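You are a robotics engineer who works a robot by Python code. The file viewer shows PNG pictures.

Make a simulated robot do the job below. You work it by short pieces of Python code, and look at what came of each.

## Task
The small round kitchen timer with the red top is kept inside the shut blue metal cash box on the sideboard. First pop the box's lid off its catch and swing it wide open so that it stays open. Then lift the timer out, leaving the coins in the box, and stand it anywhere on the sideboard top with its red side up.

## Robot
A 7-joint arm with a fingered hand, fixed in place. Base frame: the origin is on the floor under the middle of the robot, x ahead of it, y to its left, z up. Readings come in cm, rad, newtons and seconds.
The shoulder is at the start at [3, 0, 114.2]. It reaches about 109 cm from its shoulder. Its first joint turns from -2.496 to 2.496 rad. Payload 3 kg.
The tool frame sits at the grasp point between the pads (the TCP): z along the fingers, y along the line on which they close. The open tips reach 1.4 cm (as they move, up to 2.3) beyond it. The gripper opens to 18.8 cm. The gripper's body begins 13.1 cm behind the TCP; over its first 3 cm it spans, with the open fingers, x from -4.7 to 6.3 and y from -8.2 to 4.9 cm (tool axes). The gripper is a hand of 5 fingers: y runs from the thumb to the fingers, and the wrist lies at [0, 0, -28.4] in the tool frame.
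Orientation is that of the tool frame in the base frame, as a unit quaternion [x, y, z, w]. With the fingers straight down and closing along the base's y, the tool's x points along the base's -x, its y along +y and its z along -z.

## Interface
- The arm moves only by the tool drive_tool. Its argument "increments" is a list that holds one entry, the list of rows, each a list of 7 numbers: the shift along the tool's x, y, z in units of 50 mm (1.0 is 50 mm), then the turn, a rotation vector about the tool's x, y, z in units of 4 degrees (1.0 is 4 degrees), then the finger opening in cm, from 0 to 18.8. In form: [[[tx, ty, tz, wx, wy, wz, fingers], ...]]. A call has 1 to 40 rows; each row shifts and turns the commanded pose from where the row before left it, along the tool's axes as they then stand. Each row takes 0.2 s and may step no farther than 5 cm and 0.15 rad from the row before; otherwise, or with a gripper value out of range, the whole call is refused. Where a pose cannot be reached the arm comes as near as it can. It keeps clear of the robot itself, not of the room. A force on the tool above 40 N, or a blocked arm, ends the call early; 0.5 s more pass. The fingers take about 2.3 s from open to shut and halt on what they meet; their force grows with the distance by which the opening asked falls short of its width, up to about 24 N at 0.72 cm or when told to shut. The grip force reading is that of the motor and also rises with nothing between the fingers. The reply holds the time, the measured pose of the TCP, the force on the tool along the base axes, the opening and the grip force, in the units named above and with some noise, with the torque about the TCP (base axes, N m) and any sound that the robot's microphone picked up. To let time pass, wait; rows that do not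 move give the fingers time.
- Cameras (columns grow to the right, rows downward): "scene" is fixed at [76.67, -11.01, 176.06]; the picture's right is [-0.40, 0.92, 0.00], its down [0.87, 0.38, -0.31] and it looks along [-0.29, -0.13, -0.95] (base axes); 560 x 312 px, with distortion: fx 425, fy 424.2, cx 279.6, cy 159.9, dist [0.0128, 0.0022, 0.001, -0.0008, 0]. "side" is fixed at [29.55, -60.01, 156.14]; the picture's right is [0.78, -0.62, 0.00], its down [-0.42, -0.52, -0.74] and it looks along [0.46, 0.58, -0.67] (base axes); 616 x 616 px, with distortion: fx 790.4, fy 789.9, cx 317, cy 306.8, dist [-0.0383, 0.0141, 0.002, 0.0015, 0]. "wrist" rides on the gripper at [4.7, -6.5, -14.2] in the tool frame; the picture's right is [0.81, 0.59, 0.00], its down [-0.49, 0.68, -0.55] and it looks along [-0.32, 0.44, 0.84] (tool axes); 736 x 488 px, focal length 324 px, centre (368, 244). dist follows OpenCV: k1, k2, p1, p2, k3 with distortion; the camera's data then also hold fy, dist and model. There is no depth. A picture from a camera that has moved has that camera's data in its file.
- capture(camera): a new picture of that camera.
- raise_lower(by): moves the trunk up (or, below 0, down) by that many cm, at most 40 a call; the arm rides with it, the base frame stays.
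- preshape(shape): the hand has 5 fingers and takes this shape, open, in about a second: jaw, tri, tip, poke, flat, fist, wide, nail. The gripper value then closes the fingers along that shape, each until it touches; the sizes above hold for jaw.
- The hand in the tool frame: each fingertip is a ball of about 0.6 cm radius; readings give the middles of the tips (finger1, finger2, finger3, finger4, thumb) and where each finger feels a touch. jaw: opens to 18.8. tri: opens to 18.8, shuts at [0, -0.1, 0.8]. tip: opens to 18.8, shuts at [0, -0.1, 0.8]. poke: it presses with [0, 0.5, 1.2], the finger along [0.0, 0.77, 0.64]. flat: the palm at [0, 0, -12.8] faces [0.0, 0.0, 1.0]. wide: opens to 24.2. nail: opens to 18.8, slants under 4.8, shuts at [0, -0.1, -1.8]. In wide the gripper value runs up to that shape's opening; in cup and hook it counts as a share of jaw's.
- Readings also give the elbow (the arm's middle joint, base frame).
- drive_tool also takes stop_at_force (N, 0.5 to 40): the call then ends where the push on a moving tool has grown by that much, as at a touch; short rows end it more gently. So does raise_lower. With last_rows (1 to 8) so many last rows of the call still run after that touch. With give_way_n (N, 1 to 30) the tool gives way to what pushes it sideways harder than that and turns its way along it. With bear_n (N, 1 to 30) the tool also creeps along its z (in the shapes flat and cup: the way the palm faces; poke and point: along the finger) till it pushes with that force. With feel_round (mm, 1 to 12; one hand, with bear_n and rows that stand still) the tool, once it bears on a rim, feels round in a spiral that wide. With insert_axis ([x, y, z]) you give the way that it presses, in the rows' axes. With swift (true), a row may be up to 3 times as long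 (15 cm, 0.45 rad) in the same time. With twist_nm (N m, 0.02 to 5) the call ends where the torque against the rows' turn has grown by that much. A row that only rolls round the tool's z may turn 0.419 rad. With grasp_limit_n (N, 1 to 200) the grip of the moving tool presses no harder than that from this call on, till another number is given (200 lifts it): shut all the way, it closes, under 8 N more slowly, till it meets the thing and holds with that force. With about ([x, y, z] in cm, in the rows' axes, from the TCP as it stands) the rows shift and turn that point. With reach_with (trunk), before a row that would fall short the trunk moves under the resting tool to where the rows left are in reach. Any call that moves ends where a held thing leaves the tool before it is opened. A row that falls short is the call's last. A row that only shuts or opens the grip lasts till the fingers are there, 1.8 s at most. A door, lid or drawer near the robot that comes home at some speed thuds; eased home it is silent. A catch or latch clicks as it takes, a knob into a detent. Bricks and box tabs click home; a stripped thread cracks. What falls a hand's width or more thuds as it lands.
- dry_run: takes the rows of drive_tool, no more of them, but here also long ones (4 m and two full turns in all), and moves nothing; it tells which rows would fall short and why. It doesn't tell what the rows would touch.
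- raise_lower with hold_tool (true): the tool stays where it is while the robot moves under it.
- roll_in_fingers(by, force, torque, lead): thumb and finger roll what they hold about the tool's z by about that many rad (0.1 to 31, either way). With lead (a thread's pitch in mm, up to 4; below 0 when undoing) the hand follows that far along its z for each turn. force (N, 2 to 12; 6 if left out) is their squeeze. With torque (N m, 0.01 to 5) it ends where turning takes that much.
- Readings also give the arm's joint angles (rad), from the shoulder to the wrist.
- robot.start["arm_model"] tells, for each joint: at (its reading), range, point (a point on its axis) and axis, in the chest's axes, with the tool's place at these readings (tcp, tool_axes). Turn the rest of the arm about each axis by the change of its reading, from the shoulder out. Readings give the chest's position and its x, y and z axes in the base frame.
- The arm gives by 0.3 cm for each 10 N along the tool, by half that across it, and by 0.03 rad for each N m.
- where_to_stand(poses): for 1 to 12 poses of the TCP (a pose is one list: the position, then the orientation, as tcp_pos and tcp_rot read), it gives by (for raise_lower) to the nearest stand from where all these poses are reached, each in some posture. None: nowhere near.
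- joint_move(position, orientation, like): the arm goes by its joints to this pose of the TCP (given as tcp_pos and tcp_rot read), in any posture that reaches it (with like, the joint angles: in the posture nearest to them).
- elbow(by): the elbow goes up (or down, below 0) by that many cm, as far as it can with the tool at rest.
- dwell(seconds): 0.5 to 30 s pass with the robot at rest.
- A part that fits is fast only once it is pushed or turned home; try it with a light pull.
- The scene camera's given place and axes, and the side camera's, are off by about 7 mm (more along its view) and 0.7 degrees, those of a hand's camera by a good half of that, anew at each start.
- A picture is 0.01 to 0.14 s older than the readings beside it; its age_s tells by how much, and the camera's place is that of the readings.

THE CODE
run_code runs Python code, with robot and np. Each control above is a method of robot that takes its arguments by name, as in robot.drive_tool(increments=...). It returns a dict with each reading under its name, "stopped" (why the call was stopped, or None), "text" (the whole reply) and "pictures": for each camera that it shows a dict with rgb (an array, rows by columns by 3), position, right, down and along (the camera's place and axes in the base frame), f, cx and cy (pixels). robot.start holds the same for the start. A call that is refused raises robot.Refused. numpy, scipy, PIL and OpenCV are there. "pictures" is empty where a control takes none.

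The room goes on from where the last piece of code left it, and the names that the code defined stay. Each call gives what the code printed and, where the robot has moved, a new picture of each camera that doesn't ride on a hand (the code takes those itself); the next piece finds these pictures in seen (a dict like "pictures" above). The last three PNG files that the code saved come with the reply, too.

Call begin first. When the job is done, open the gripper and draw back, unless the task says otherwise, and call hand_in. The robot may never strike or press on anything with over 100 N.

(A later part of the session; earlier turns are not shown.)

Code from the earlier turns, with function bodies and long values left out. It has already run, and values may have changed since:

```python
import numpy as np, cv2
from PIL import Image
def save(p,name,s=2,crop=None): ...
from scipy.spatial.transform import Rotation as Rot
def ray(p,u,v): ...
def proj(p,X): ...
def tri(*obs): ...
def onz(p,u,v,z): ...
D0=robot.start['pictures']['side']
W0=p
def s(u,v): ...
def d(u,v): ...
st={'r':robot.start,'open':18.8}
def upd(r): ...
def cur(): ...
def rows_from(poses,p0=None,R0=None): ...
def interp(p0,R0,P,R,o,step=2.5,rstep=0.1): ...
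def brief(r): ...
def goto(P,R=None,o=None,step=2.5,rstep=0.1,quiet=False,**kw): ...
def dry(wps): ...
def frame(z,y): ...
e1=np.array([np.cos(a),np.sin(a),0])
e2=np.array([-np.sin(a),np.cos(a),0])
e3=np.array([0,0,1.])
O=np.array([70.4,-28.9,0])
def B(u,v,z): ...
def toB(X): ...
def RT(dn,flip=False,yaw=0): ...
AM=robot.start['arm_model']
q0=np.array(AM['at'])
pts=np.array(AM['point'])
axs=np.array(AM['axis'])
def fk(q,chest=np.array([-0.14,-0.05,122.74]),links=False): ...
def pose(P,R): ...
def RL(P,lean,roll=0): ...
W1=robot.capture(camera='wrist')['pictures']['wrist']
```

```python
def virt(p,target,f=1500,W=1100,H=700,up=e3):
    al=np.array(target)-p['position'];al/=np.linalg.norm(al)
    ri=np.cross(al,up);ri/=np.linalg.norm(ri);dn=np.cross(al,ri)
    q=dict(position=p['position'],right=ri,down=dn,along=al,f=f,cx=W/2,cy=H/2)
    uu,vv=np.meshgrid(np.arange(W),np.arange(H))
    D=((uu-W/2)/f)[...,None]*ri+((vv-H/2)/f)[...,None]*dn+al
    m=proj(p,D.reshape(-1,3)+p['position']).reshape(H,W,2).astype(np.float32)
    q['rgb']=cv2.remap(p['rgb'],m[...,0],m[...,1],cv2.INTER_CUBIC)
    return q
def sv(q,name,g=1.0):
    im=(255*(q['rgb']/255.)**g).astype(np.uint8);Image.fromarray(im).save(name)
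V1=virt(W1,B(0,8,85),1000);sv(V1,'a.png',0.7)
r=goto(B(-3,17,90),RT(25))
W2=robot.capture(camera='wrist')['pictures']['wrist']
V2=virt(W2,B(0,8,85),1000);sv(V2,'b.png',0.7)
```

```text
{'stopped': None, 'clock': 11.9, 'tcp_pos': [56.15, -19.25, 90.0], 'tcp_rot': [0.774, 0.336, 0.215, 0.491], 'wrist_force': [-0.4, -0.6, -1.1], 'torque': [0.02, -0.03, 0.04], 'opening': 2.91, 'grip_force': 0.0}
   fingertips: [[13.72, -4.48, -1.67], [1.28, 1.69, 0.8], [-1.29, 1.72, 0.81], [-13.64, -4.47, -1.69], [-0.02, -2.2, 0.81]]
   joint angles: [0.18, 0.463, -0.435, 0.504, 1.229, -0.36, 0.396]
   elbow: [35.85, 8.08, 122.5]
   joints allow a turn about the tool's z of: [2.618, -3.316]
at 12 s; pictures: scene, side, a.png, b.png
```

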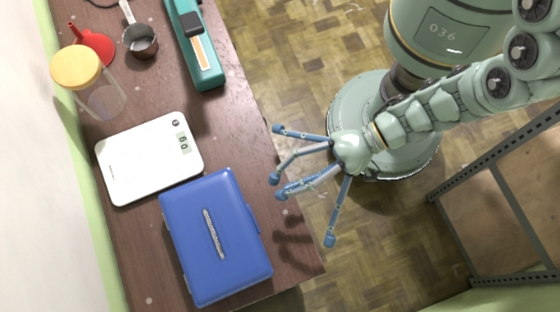

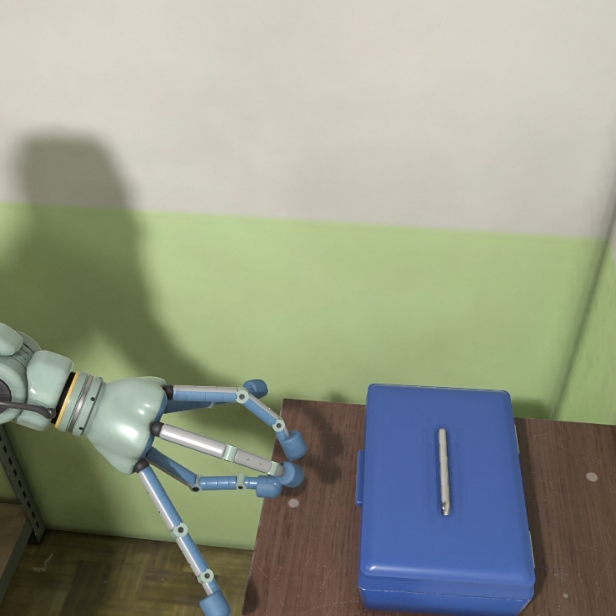

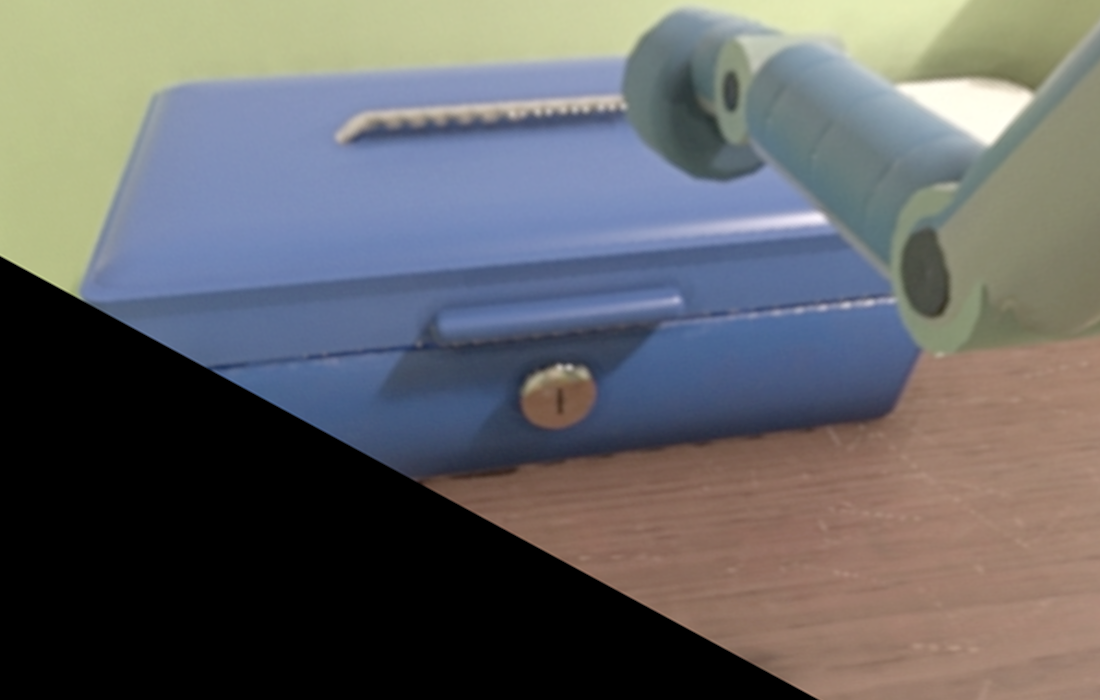

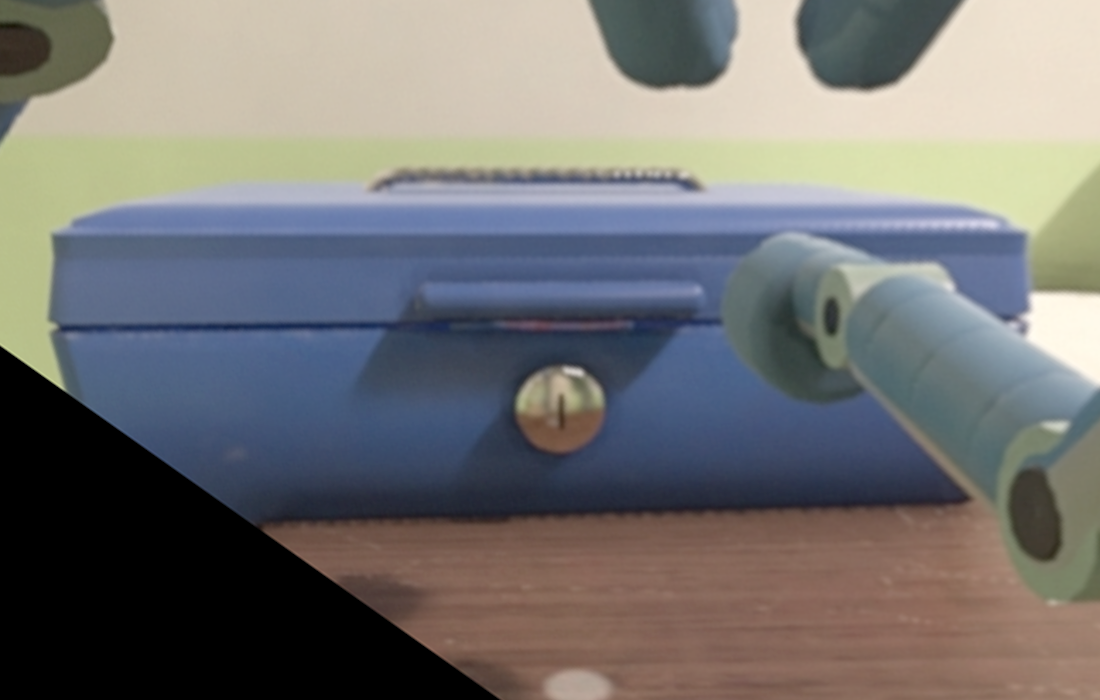

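```python
def tb(*o):
    X,e=tri(*o);return toB(X),e
print('key',tb((V1,560,401),(V2,561,411)))
print('tab L',tb((V1,440,326),(V2,421,298)),tb((V1,440,326),(V2,421,298),d(234,364)))
print('tab R',tb((V1,682,303),(V2,702,297)),tb((V1,682,303),(V2,702,297),d(226,576)))
print('lid corner L',tb((V1,82,300),(V2,53,234)))
print('handle L',tb((V1,338,140),(V2,372,188)))
print('base R',tb((V1,893,412),(V2,970,498)))
print('spot',tb((V2,578,686),(D0,293.5,503)),tb((V2,578,686),s(855,636)))
def onv(p,u,v,vv):
    o,dd=ray(p,u,v);t=(vv-(o-O)@e2)/(dd@e2);return toB(o+t*dd)
print(toB(W2['position']))
for uv in [(561,283),(561,314),(561,325),(561,366),(561,455),(561,513),(561,232),(53,326),(1026,320)]:print(uv,onv(V2,*uv,8),onv(V2,*uv,9))
```

```text
key (array([-0.22,  8.5 , 83.53]), [0.02, 0.02])
tab L (array([ 3.14,  8.42, 86.44]), [0.04, 0.04]) (array([ 3.19,  8.49, 86.51]), [0.08, 0.07, 0.13])
tab R (array([-3.73,  8.39, 86.36]), [0.03, 0.03]) (array([-3.64,  8.43, 86.44]), [0.06, 0.12, 0.18])
lid corner L (array([11.89,  7.88, 87.99]), [0.03, 0.03])
handle L (array([ 5.220e+00, -1.000e-02,  8.865e+01]), [0.15, 0.15])
base R (array([-11.85,   7.23,  80.45]), [0.06, 0.06])
spot (array([ 0.16, 15.45, 80.14]), [0.13, 0.13]) (array([ 0.18, 16.29, 80.54]), [0.04, 0.04])
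[ 1.92 32.61 90.2 ]
(561, 283) [-0.27  8.   86.7 ] [-0.19  9.   86.84]
(561, 314) [-0.28  8.   85.92] [-0.19  9.   86.09]
(561, 325) [-0.28  8.   85.64] [-0.19  9.   85.82]
(561, 366) [-0.28  8.   84.58] [-0.19  9.   84.81]
(561, 455) [-0.28  8.   82.22] [-0.2   9.   82.55]
(561, 513) [-0.29  8.   80.64] [-0.2   9.   81.03]
(561, 232) [-0.27  8.   87.97] [-0.18  9.   88.06]
(53, 326) [12.04  8.   85.79] [11.63  9.   85.97]
(1026, 320) [-12.44   8.    85.6 ] [-11.85   9.    85.78]
at 12 s; pictures: none, as the robot has not moved
```

```python
r=goto(B(-0.2,15,88.8),RT(18),o=6)
def tips(r=None):
    r=r or st['r'];P=np.array(r['tcp_pos']);R=Rot.from_quat(r['tcp_rot'])
    return np.array([P+R.apply(t) for t in r['fingertips']])
print([toB(t) for t in tips()])
D3=robot.capture(camera='side')['pictures']['side'];S3=robot.capture(camera='scene')['pictures']['scene'];W3=robot.capture(camera='wrist')['pictures']['wrist']
def mark(p,Xs,name,s,crop):
    im=p['rgb'][crop[1]:crop[3],crop[0]:crop[2]]
    im=cv2.resize(im,None,fx=s,fy=s,interpolation=cv2.INTER_CUBIC).copy()
    for uv in proj(p,np.array(Xs)):
        c=(int(round((uv[0]-crop[0]+.5)*s-.5)),int(round((uv[1]-crop[1]+.5)*s-.5)))
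        cv2.drawMarker(im,c,(255,0,0),cv2.MARKER_CROSS,10,1)
    Image.fromarray(im).save(name)
mark(D3,tips(),'a.png',4,(100,340,420,616));mark(S3,tips(),'b.png',6,(220,110,400,280));mark(W3,tips(),'c.png',2,(0,0,736,488))
```

```text
{'stopped': None, 'clock': 12.7, 'tcp_pos': [59.39, -18.91, 88.86], 'tcp_rot': [0.745, 0.318, 0.231, 0.54], 'wrist_force': [-1.2, 0.4, -0.7], 'torque': [-0.03, -0.03, -0.01], 'opening': 5.88, 'grip_force': 0.0}
   fingertips: [[13.72, -4.48, -1.67], [2.2, 2.86, 0.79], [-2.02, 2.94, 0.77], [-13.64, -4.47, -1.69], [0.01, -3.6, 0.8]]
   joint angles: [0.183, 0.511, -0.358, 0.447, 1.236, -0.429, 0.197]
   elbow: [37.71, 6.9, 118.51]
   joints allow a turn about the tool's z of: [2.967, -3.142]
[array([13.46, 17.74, 85.13]), array([ 1.91, 13.21, 91.33]), array([-2.31, 13.23, 91.41]), array([-13.89,  17.96,  85.13]), array([-0.26, 15.22, 85.19])]
at 13 s; pictures: scene, side, a.png, b.png, c.png
```

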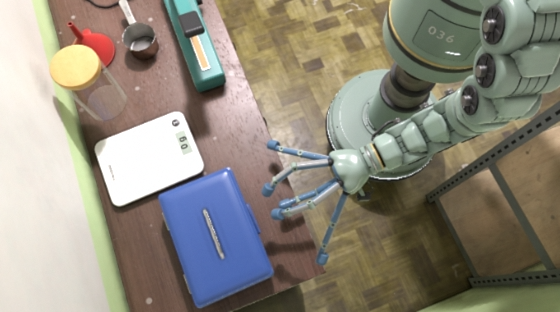

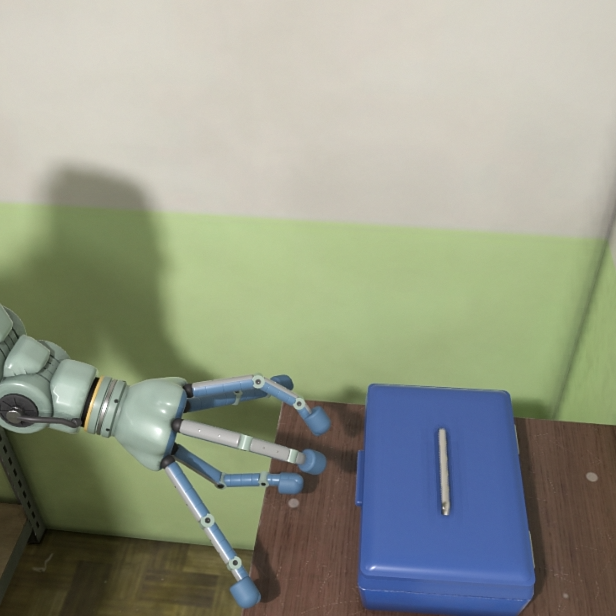

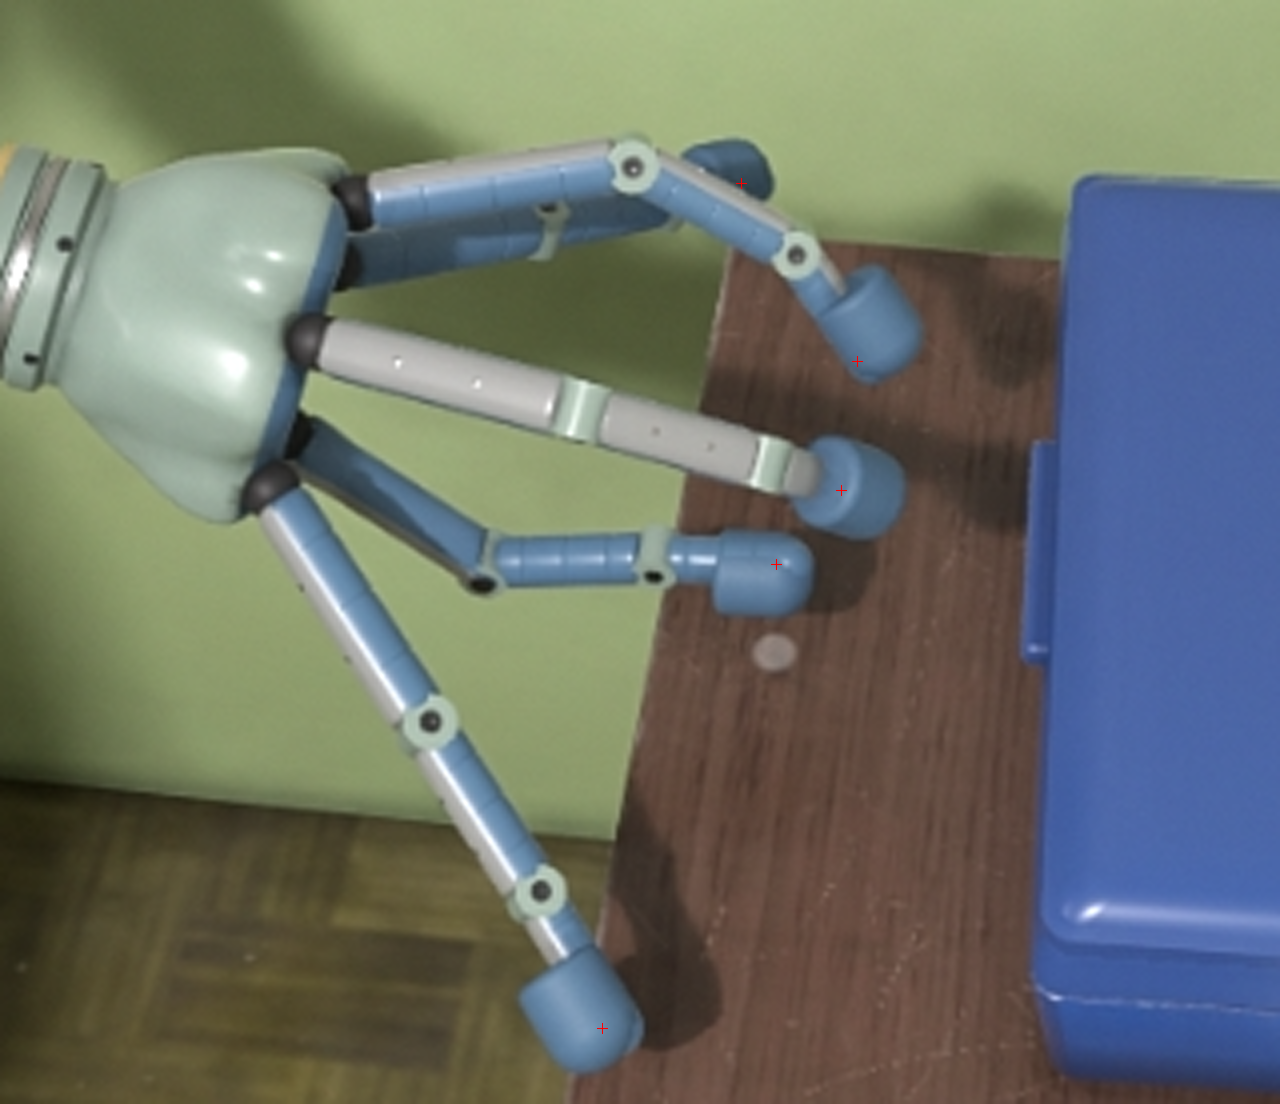

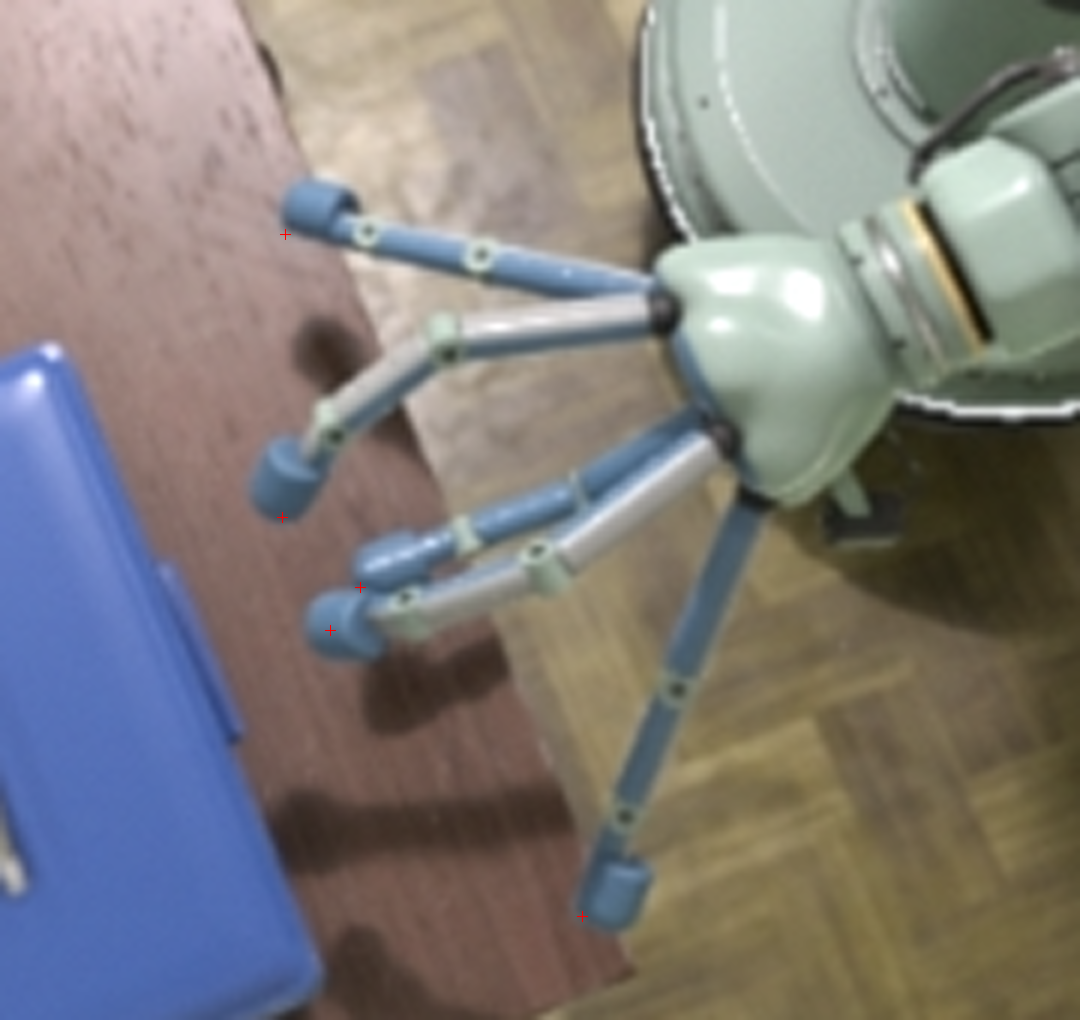

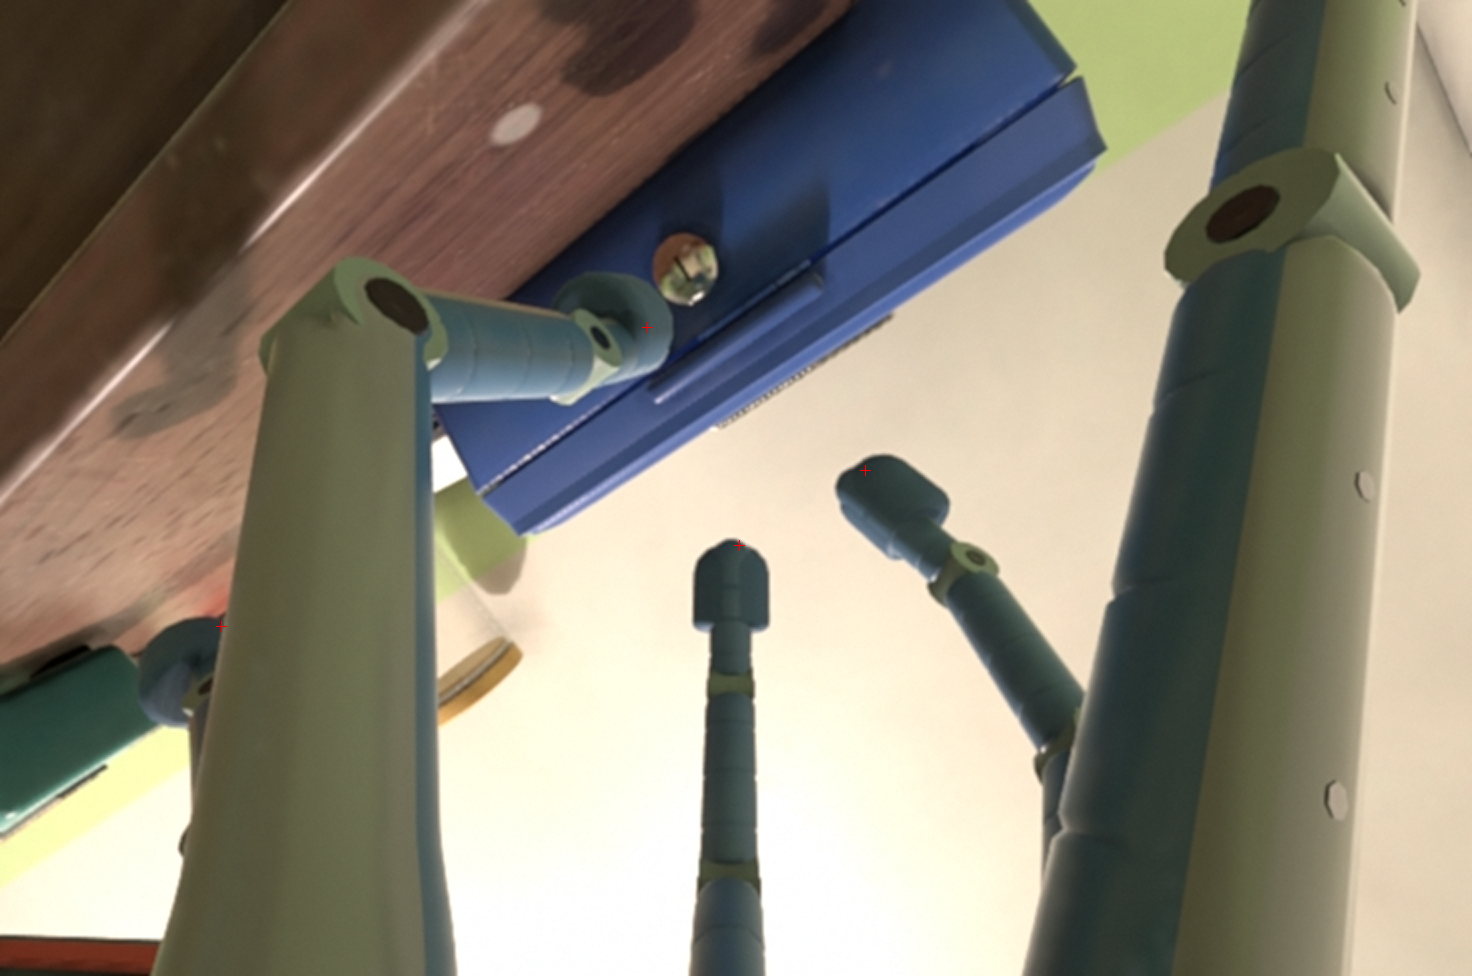

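```python
from scipy.optimize import least_squares
def corr(p,x):
    M=np.stack([p['right'],p['down'],p['along']],1)
    q=dict(p);q['position']=np.array(p['position'])+M@x[:3]
    M2=M@Rot.from_rotvec(x[3:]).as_matrix()
    q['right'],q['down'],q['along']=M2.T;return q
def back(V,p,u,v):
    o,dd=ray(V,u,v);return (p,*proj(p,o+dd*20)[0])
def z_(p,s_,c,u,v):return (p,c[0]+(u+.5)/s_-.5,c[1]+(v+.5)/s_-.5)
w3=lambda u,v:z_(W3,2,(0,0),u,v);d3=lambda u,v:z_(D3,4,(100,340),u,v);s3=lambda u,v:z_(S3,6,(220,110),u,v)
v1=lambda u,v:back(V1,W1,u,v);v2=lambda u,v:back(V2,W2,u,v)
feat={'key':[v1(560,401),v2(561,411),w3(684,268)],
'spot':[v2(578,686),w3(516,124),d3(774,652),s(855,636)],
'tabL':[v1(440,326),v2(421,298),w3(820,281),d(236,368),s(779,696)],
'tabR':[v1(682,303),v2(702,297),w3(656,397),d(232,577),s(746,615)],
'lidL':[v1(82,300),v2(53,234),w3(1106,150)],
'tc':[s(975,817),(D0,283.5,398.5),(W0,273,113)],
'sp2':[s(447,902),d(1167,467)],'sp3':[s(453,677),d(1063,942)],
'hL':[v1(338,140),v2(372,188),s(669,776),d(566,275)]}
T=tips()
known=[(T[1],w3(731,562)),(T[2],w3(857,492)),(T[4],d3(790,558)),(T[3],d3(622,1022)),(T[1],d3(872,360)),(T[4],s3(373,566)),(T[0],s3(297,218)),(T[3],s3(594,905))]
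def ci(p):return {324:0,425:1,790:2}[int(round(p['f']))]
X0=np.array([tri(*o)[0] for o in feat.values()])
sig=np.array([[.4,.4,.5,.006,.006,.006],[.6,.6,.9,.01,.01,.01],[.6,.6,.9,.01,.01,.01]])
def res(x):
    C=x[:18].reshape(3,6);X=x[18:].reshape(-1,3);out=[(C/sig).ravel()]
    for Xi,o in zip(X,feat.values()):
        for p_,u,v in o:out.append((proj(corr(p_,C[ci(p_)]),Xi)[0]-[u,v])/1.0)
    for Xi,(p_,u,v) in known:out.append((proj(corr(p_,C[ci(p_)]),Xi)[0]-[u,v])/1.0)
    return np.concatenate(out)
so=least_squares(res,np.r_[np.zeros(18),X0.ravel()],loss='soft_l1')
CAL=so.x[:18].reshape(3,6);print(CAL.round(3));print(np.abs(so.fun[18:]).round(1))
for k,X in zip(feat,so.x[18:].reshape(-1,3)):print(k,toB(X))
def C_(p):return corr(p,CAL[ci(p)])
def cap(n):return C_(robot.capture(camera=n)['pictures'][n])
V2c=virt(C_(W2),B(0,8,85),1000)
for uv in [(561,283),(561,314),(561,325),(561,366),(561,455),(561,513),(561,232)]:
    _,u,v=v2(*uv);print(uv,onv(C_(W2),u,v,8.2))
```

```text
[[ 0.035 -0.402 -0.534 -0.004  0.002 -0.002]
 [-0.131  0.127 -0.991 -0.001 -0.003 -0.005]
 [-0.331 -0.15  -0.776 -0.001 -0.     0.002]]
[0.000e+00 0.000e+00 0.000e+00 1.000e-01 0.000e+00 1.000e-01 7.000e-01
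 5.000e-01 7.000e-01 5.000e-01 4.000e-01 2.000e-01 2.000e-01 2.000e-01
 5.000e-01 1.300e+00 5.000e-01 1.000e-01 7.000e-01 1.100e+00 6.000e-01
 9.000e-01 4.000e-01 9.000e-01 6.000e-01 2.000e-01 6.000e-01 2.000e-01
 1.000e+00 1.000e-01 5.000e-01 2.000e-01 9.000e-01 1.200e+00 4.000e-01
 3.000e-01 2.000e-01 2.000e-01 6.000e-01 1.000e-01 1.000e-01 3.000e-01
 1.000e-01 0.000e+00 1.000e-01 2.000e-01 3.000e-01 1.000e-01 1.000e-01
 0.000e+00 3.000e-01 1.000e-01 1.000e-01 0.000e+00 3.000e-01 1.300e+00
 7.000e-01 1.900e+00 0.000e+00 7.000e-01 0.000e+00 1.000e-01 6.340e+01
 3.970e+01 6.040e+01 3.110e+01 3.000e-01 9.000e-01 2.000e-01 2.000e-01
 2.000e-01 0.000e+00 7.000e-01 1.800e+00 4.830e+01 1.143e+02 4.960e+01
 1.129e+02]
key [ 0.12  8.74 83.25]
spot [ 0.37 15.93 79.83]
tabL [ 3.53  8.7  86.14]
tabR [-3.38  8.6  86.12]
lidL [12.31  8.14 87.69]
tc [16.11 18.79 79.67]
sp2 [  6.77 -18.69  79.99]
sp3 [ -8.63 -13.44  80.03]
hL [ 5.65 -0.2  88.32]
(561, 283) [ 0.09  8.2  86.43]
(561, 314) [8.000e-02 8.200e+00 8.564e+01]
(561, 325) [8.000e-02 8.200e+00 8.536e+01]
(561, 366) [8.00e-02 8.20e+00 8.43e+01]
(561, 455) [6.000e-02 8.200e+00 8.192e+01]
(561, 513) [5.000e-02 8.200e+00 8.033e+01]
(561, 232) [ 0.09  8.2  87.71]
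at 13 s; pictures: none, as the robot has not moved
```

```python
np.set_printoptions(suppress=True,linewidth=150)
known=[(T[2],w3(731,562)),(T[1],w3(857,492)),(T[4],d3(790,558)),(T[3],d3(622,1022)),(T[1],d3(872,360)),(T[4],s3(373,566)),(T[3],s3(297,218)),(T[0],s3(594,905))]
so=least_squares(res,np.r_[np.zeros(18),X0.ravel()],loss='soft_l1')
CAL=so.x[:18].reshape(3,6);print(CAL.round(3));print(np.abs(so.fun[18:]).round(1))
for k,X in zip(feat,so.x[18:].reshape(-1,3)):print(k,toB(X))
for uv in [(561,283),(561,314),(561,325),(561,366),(561,455),(561,513),(561,232)]:
    _,u,v=v2(*uv);print(uv,onv(C_(W2),u,v,8.2))
for nm,o in dict(tabf=(s(781,697),d(234,364)),tabn=(s(746,613),d(226,576)),h1=(s(573,880),d(860,260)),h2=(s(487,638),d(938,830)),cnf=(s(687,506),d(250,852)),cnb=(s(480,588),d(932,892)),cff=(s(815,822),d(283,102)),cfb=(s(597,918),d(832,128))).items():
    print(nm,tb(*[(C_(p_),u,v) for p_,u,v in o]))
# thumb joints on its plane
def onu(p,u,v,uu):
    o,dd=ray(p,u,v);t=(uu-(o-O)@e1)/(dd@e1);return o+t*dd
P,R=cur()
for uv in [(295,437),(488,565),(654,558),(790,558)]:
    _,u,v=d3(*uv);X=onu(C_(D3),u,v,-0.26);print(toB(X),R.inv().apply(X-P).round(2))
```

```text
[[ 0.125 -0.588 -0.3   -0.003  0.001 -0.006]
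 [-0.119  0.127  0.093 -0.004 -0.003 -0.003]
 [-0.308 -0.061 -0.42  -0.    -0.     0.002]]
[0.2 0.1 0.2 0.  0.4 0.1 0.2 0.6 0.  0.4 0.1 0.3 0.5 0.1 0.4 1.7 0.3 0.1 1.  1.2 0.8 0.8 0.6 1.1 0.4 0.3 0.5 0.  1.6 0.1 0.1 0.5 0.8 1.1 0.5 0.4 0.
 0.  0.5 0.3 0.5 0.6 0.1 0.3 0.3 0.4 0.1 0.  0.1 0.  0.1 0.  0.  0.  0.4 1.4 1.  1.4 0.  0.3 0.  0.3 1.3 0.2 0.  0.6 0.1 0.8 0.5 0.3 0.3 0.2 0.4 1.2
 0.  0.3 0.4 0.3]
key [ 0.2   8.67 83.15]
spot [ 0.47 15.86 79.82]
tabL [ 3.6   8.67 86.01]
tabR [-3.26  8.57 86.01]
lidL [12.31  8.05 87.5 ]
tc [16.02 18.75 79.67]
sp2 [  6.71 -18.54  80.  ]
sp3 [ -8.54 -13.35  79.91]
hL [ 5.69 -0.17 88.17]
(561, 283) [ 0.18  8.2  86.3 ]
(561, 314) [ 0.18  8.2  85.52]
(561, 325) [ 0.17  8.2  85.24]
(561, 366) [ 0.16  8.2  84.19]
(561, 455) [ 0.14  8.2  81.84]
(561, 513) [ 0.13  8.2  80.26]
(561, 232) [ 0.2   8.2  87.56]
tabf (array([ 3.49,  8.78, 86.18]), [0.04, 0.04])
tabn (array([-3.14,  8.71, 85.79]), [0.01, 0.01])
h1 (array([ 9.29, -8.91, 85.38]), [0.09, 0.09])
h2 (array([-8.8 , -9.09, 85.36]), [0.04, 0.04])
cnf (array([-11.83,   7.72,  87.28]), [0.07, 0.07])
cnb (array([-11.77,  -8.11,  87.62]), [0.12, 0.12])
cff (array([12.31,  7.75, 87.33]), [0.06, 0.06])
cfb (array([12.34, -7.94, 87.59]), [0.19, 0.19])
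[-0.26 28.38 89.2 ] [ -0.08  -3.88 -12.95]
[-0.26 23.62 84.04] [-0.05 -7.3  -6.83]
[-0.26 18.97 84.91] [-0.01 -5.03 -2.67]
[-0.26 15.23 85.35] [ 0.01 -3.45  0.74]
at 13 s; pictures: none, as the robot has not moved
```

```python
TH=np.array([0,-3.6,0.8])
def thumb_to(X,R,**kw):return goto(np.array(X)-R.apply(TH),R,**kw)
def showtips():print('tips',[toB(t).tolist() for t in tips()])
R=RT(12)
dry([(B(-2.2,13,84.5)-R.apply(TH),R),(B(-2.2,8.6,84.5)-R.apply(TH),R),(B(-2.2,8.4,88)-R.apply(TH),R)])
r=thumb_to(B(-2.2,10.8,84.5),R,step=1.0,stop_at_force=4);showtips()
W4=cap('wrist');sv(virt(W4,B(-1,8,85),1000),'a.png',0.7)
mark(cap('side'),tips(),'b.png',5,(220,380,440,580))
```

```text
every row is in reach
fingertips at the last pose, as now bent (base frame): [[70.2, -12.8, 87.6], [65.2, -24.0, 94.3], [62.3, -27.0, 94.3], [51.5, -32.8, 87.6], [62.8, -24.6, 88.0]]
{'stopped': None, 'clock': 15.0, 'tcp_pos': [61.06, -22.88, 88.15], 'tcp_rot': [0.712, 0.31, 0.251, 0.578], 'wrist_force': [-0.9, 0.1, 0.2], 'torque': [-0.02, -0.03, 0.01], 'opening': 5.91, 'grip_force': 0.1}
   fingertips: [[13.72, -4.48, -1.67], [2.2, 2.86, 0.79], [-2.02, 2.94, 0.77], [-13.64, -4.47, -1.69], [0.01, -3.6, 0.8]]
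   joint angles: [0.319, 0.562, -0.312, 0.41, 1.047, -0.501, 0.11]
   elbow: [38.64, 1.13, 114.81]
   joints allow a turn about the tool's z of: [3.142, -3.142]
tips [[11.68, 13.56, 84.1], [0.19, 9.58, 90.78], [-4.03, 9.56, 90.87], [-15.68, 13.43, 84.14], [-2.02, 10.88, 84.46]]
at 15 s; pictures: scene, side, a.png, b.png
```

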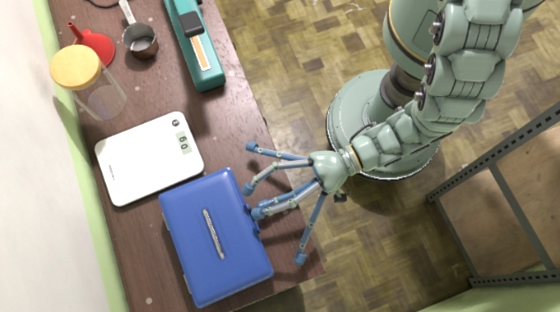

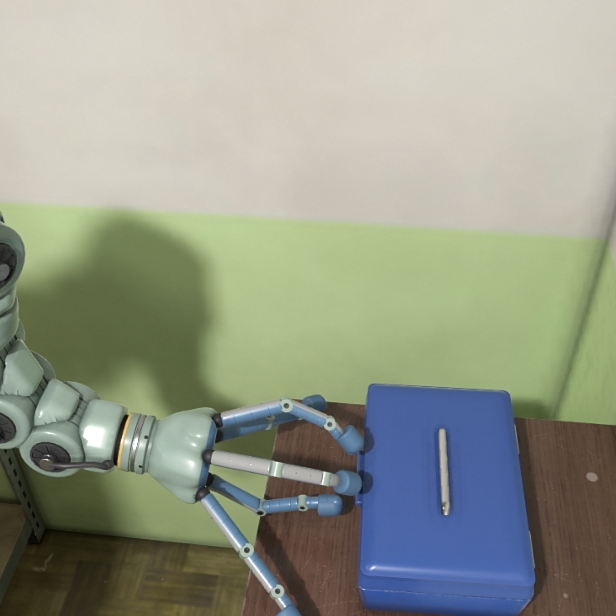

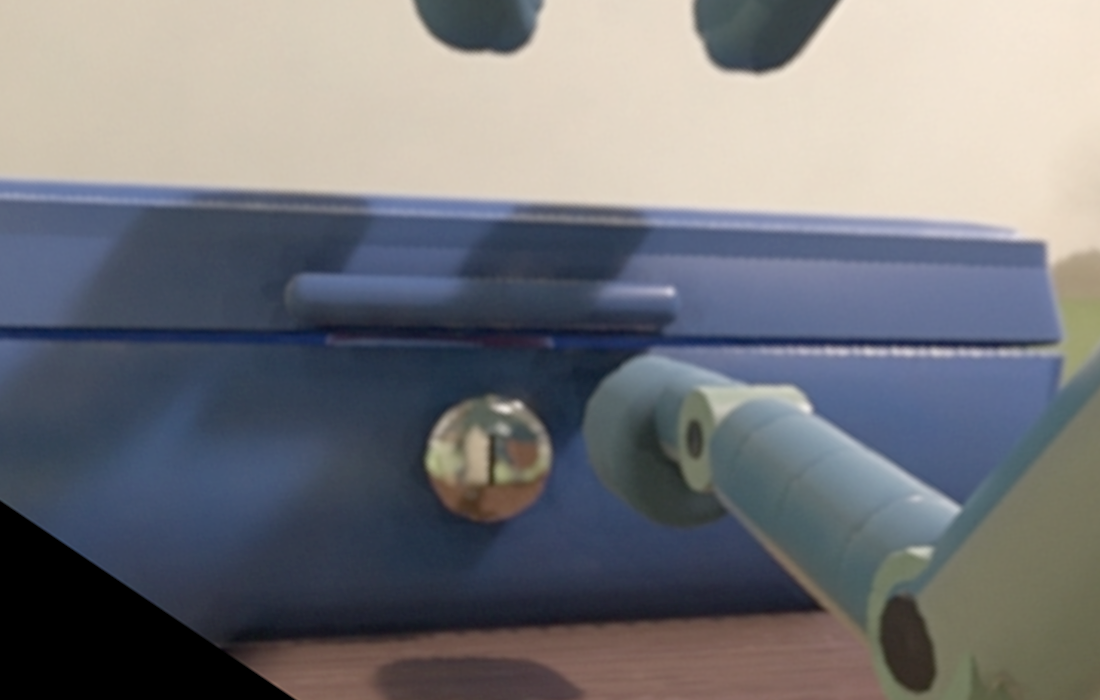

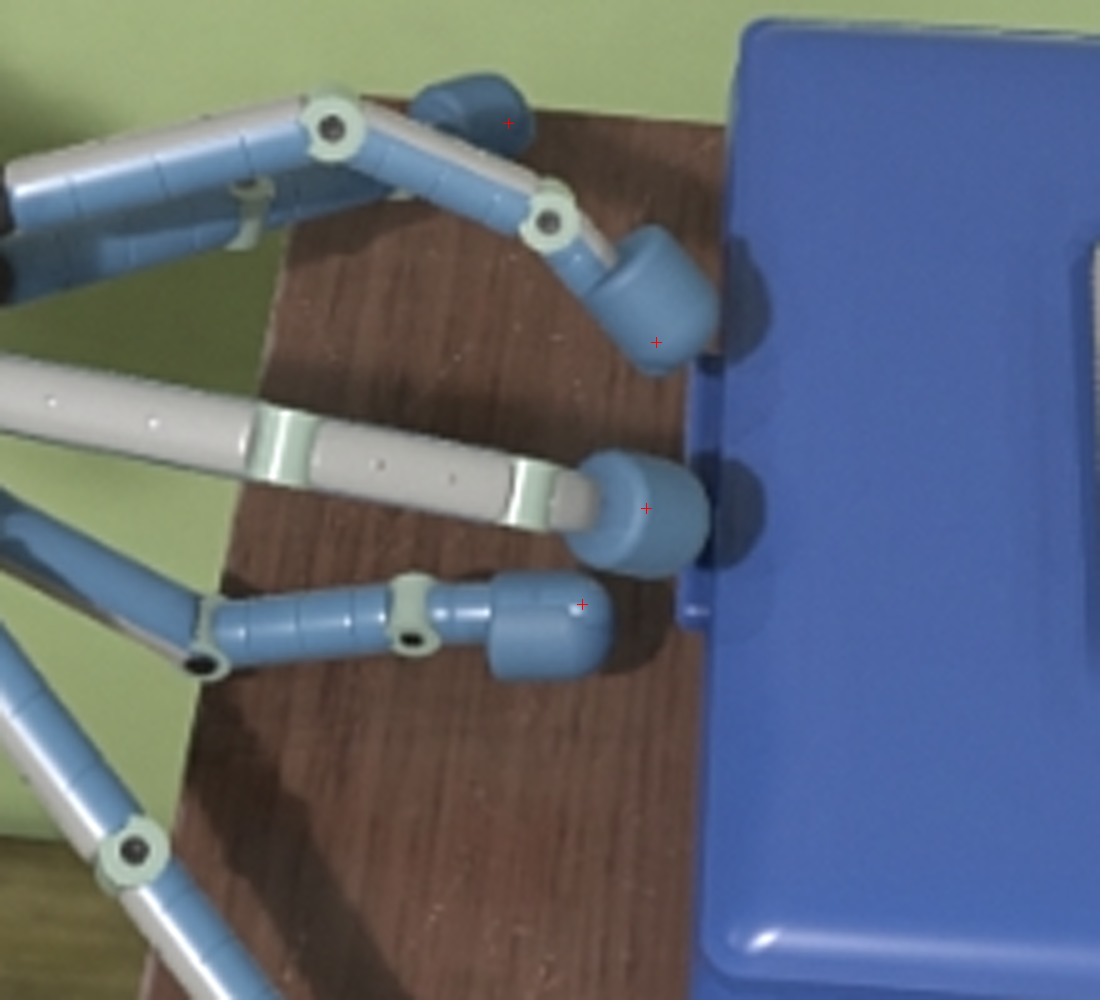

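```python
r=thumb_to(B(-2.1,8.45,84.55),RT(12),step=0.1,stop_at_force=2.0);showtips()
brief(upd(robot.dwell(seconds=0.6)))
W4=cap('wrist');sv(virt(W4,B(-1,8,85),1000),'a.png',0.7)
mark(cap('side'),tips(),'b.png',5,(220,380,440,580))
```

```text
{'stopped': None, 'clock': 20.2, 'tcp_pos': [62.57, -24.44, 88.05], 'tcp_rot': [0.712, 0.31, 0.25, 0.578], 'wrist_force': [-1.5, 1.6, -0.2], 'torque': [0.07, 0.06, 0.0], 'opening': 5.89, 'grip_force': 0.0}
   fingertips: [[13.72, -4.48, -1.67], [2.2, 2.86, 0.79], [-2.02, 2.94, 0.77], [-13.64, -4.47, -1.69], [0.01, -3.6, 0.8]]
   touch: [-, -, -, -, [-0.04, -3.79, 1.43]]
   joint angles: [0.351, 0.562, -0.29, 0.398, 0.972, -0.492, 0.059]
   elbow: [39.15, -1.16, 115.27]
   joints allow a turn about the tool's z of: [3.316, -2.967]
tips [[11.58, 11.38, 83.98], [0.09, 7.4, 90.68], [-4.13, 7.39, 90.77], [-15.78, 11.28, 84.06], [-2.12, 8.72, 84.36]]
{'stopped': None, 'clock': 20.8, 'tcp_pos': [62.57, -24.45, 88.06], 'tcp_rot': [0.713, 0.31, 0.251, 0.577], 'wrist_force': [-1.3, 1.9, -0.2], 'torque': [0.06, 0.08, 0.0], 'opening': 5.9, 'grip_force': 0.0}
   mean force: [-1.22, 1.74, 0.39]
   fingertips: [[13.72, -4.48, -1.67], [2.2, 2.86, 0.79], [-2.02, 2.94, 0.77], [-13.64, -4.47, -1.69], [0.01, -3.6, 0.8]]
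   touch: [-, -, -, -, [0.02, -3.76, 1.37]]
   joint angles: [0.351, 0.56, -0.29, 0.398, 0.972, -0.492, 0.059]
   elbow: [38.97, -0.84, 115.15]
at 21 s; pictures: scene, side, a.png, b.png
```

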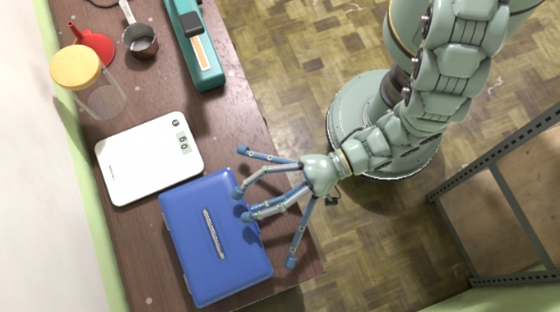

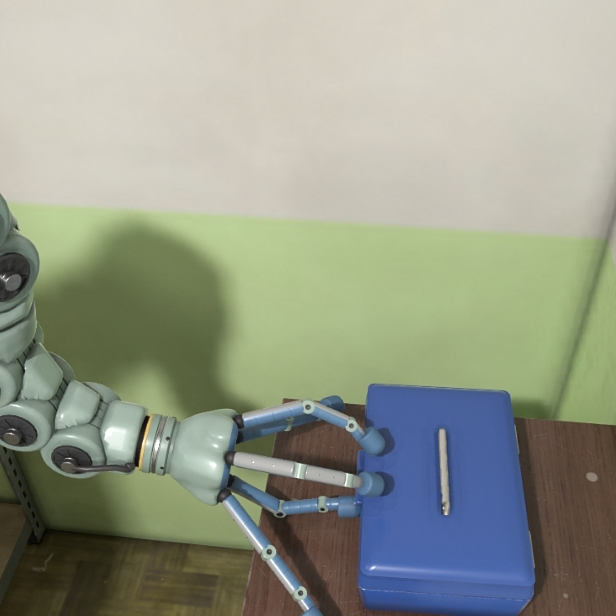

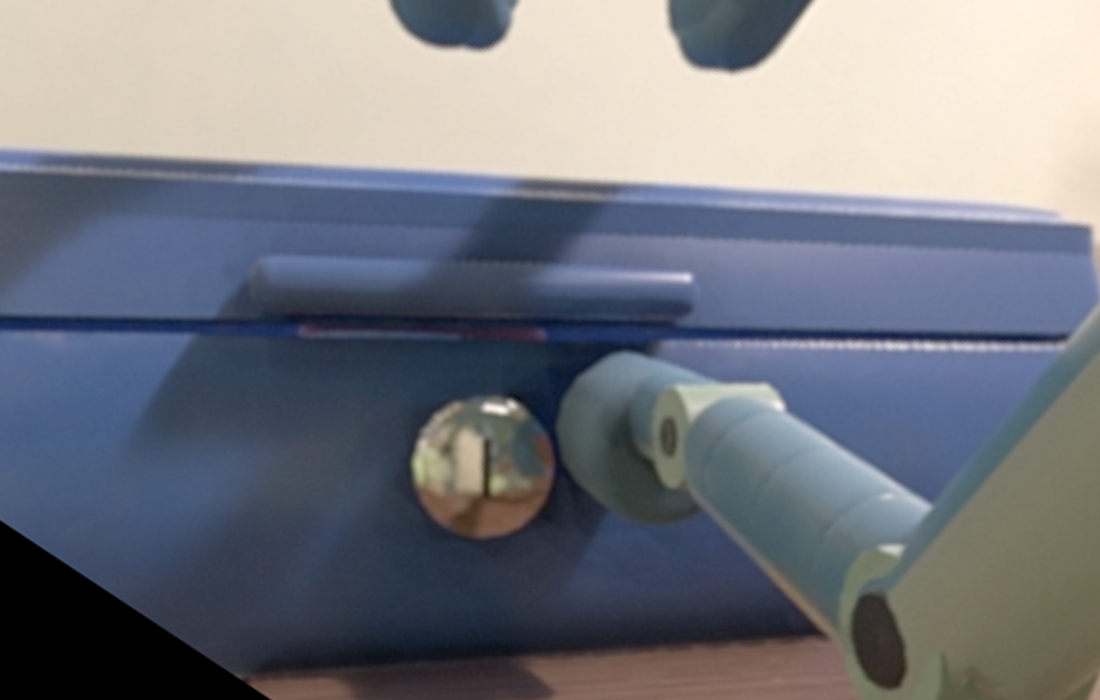

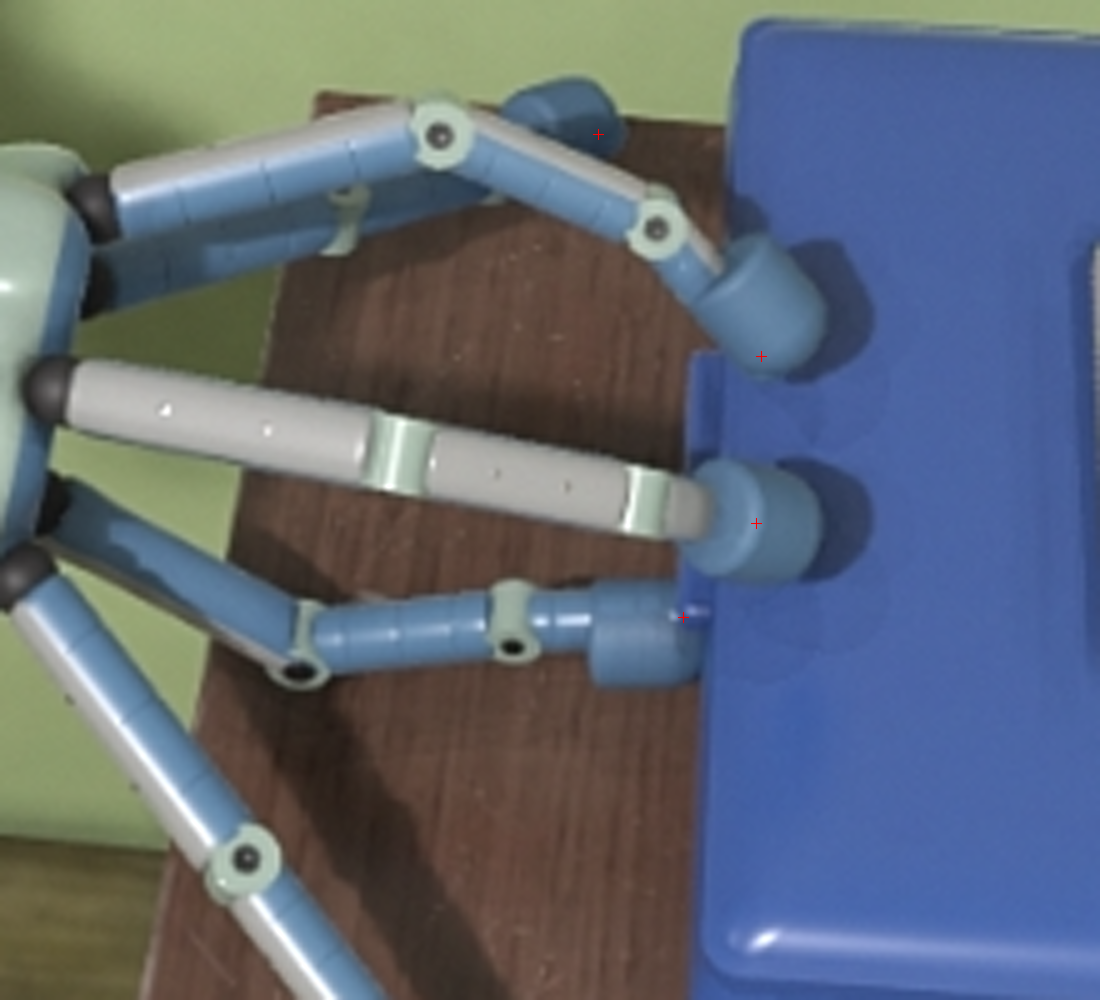

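```python
def rel(dX,n=1,o=None,hold=2,**kw):
    P,R=cur();o=st['open'] if o is None else o;st['open']=o
    t=R.inv().apply(np.array(dX,float))/5/n
    rows=[[*map(float,t),0,0,0,o]]*n+[[0,0,0,0,0,0,o]]*hold
    return upd(robot.drive_tool(increments=[rows],**kw))
def fB(r):
    f=np.array(r.get('mean force',r['wrist_force']));return np.array([f@e1,f@e2,f[2]]).round(1)
def line(r):
    ex=[l for l in r['text'].split('\n') if l.startswith(('touch','sound')) or 'click' in l or 'thud' in l]
    print(r['stopped'],'thumb',toB(tips(r)[4]),'F',fB(r),'op',r['opening'],ex)
r=rel(0.04*e2+0.4*e3,4,hold=3);line(r)
for i in range(6):
    r=rel(0.2*e3,2,hold=3,stop_at_force=12);line(r)
    if r['stopped'] or fB(r)[2]<-14:break
W4=cap('wrist');sv(virt(W4,B(-1,8,85),1000),'a.png',0.7)
```

```text
None thumb [-2.07  8.66 84.8 ] F [-0.2  4.5 -2.2] op 6.01 ['touch: [-, -, -, -, [-0.03, -4.01, 1.42]]']
None thumb [-2.07  8.82 85.12] F [-0.7  4.6 -2.9] op 5.91 ['touch: [-, -, -, -, [-0.01, -3.72, 1.31]]']
None thumb [-2.02  8.91 85.13] F [ 0.3  3.8 -3.1] op 5.83 ['touch: [-, -, -, -, [0.0, -3.76, 1.32]]']
None thumb [-2.    8.86 85.41] F [-0.   2.8 -4.7] op 6.0 ['touch: [-, -, -, -, [-0.04, -3.62, 1.16]]']
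None thumb [-2.1   8.71 85.58] F [ 0.   3.4 -5. ] op 5.9 ['touch: [-, -, -, -, [0.09, -3.66, 1.12]]']
None thumb [-2.22  8.7  85.9 ] F [ 0.3  0.1 -2.2] op 6.07 ['touch: [-, -, -, -, [0.0, -3.17, 0.64]]']
None thumb [-2.11  8.41 86.15] F [-0.2  0.9 -2.4] op 5.79 ['touch: [-, -, -, -, [0.01, -3.09, 0.66]]']
at 31 s; pictures: scene, side, a.png
```

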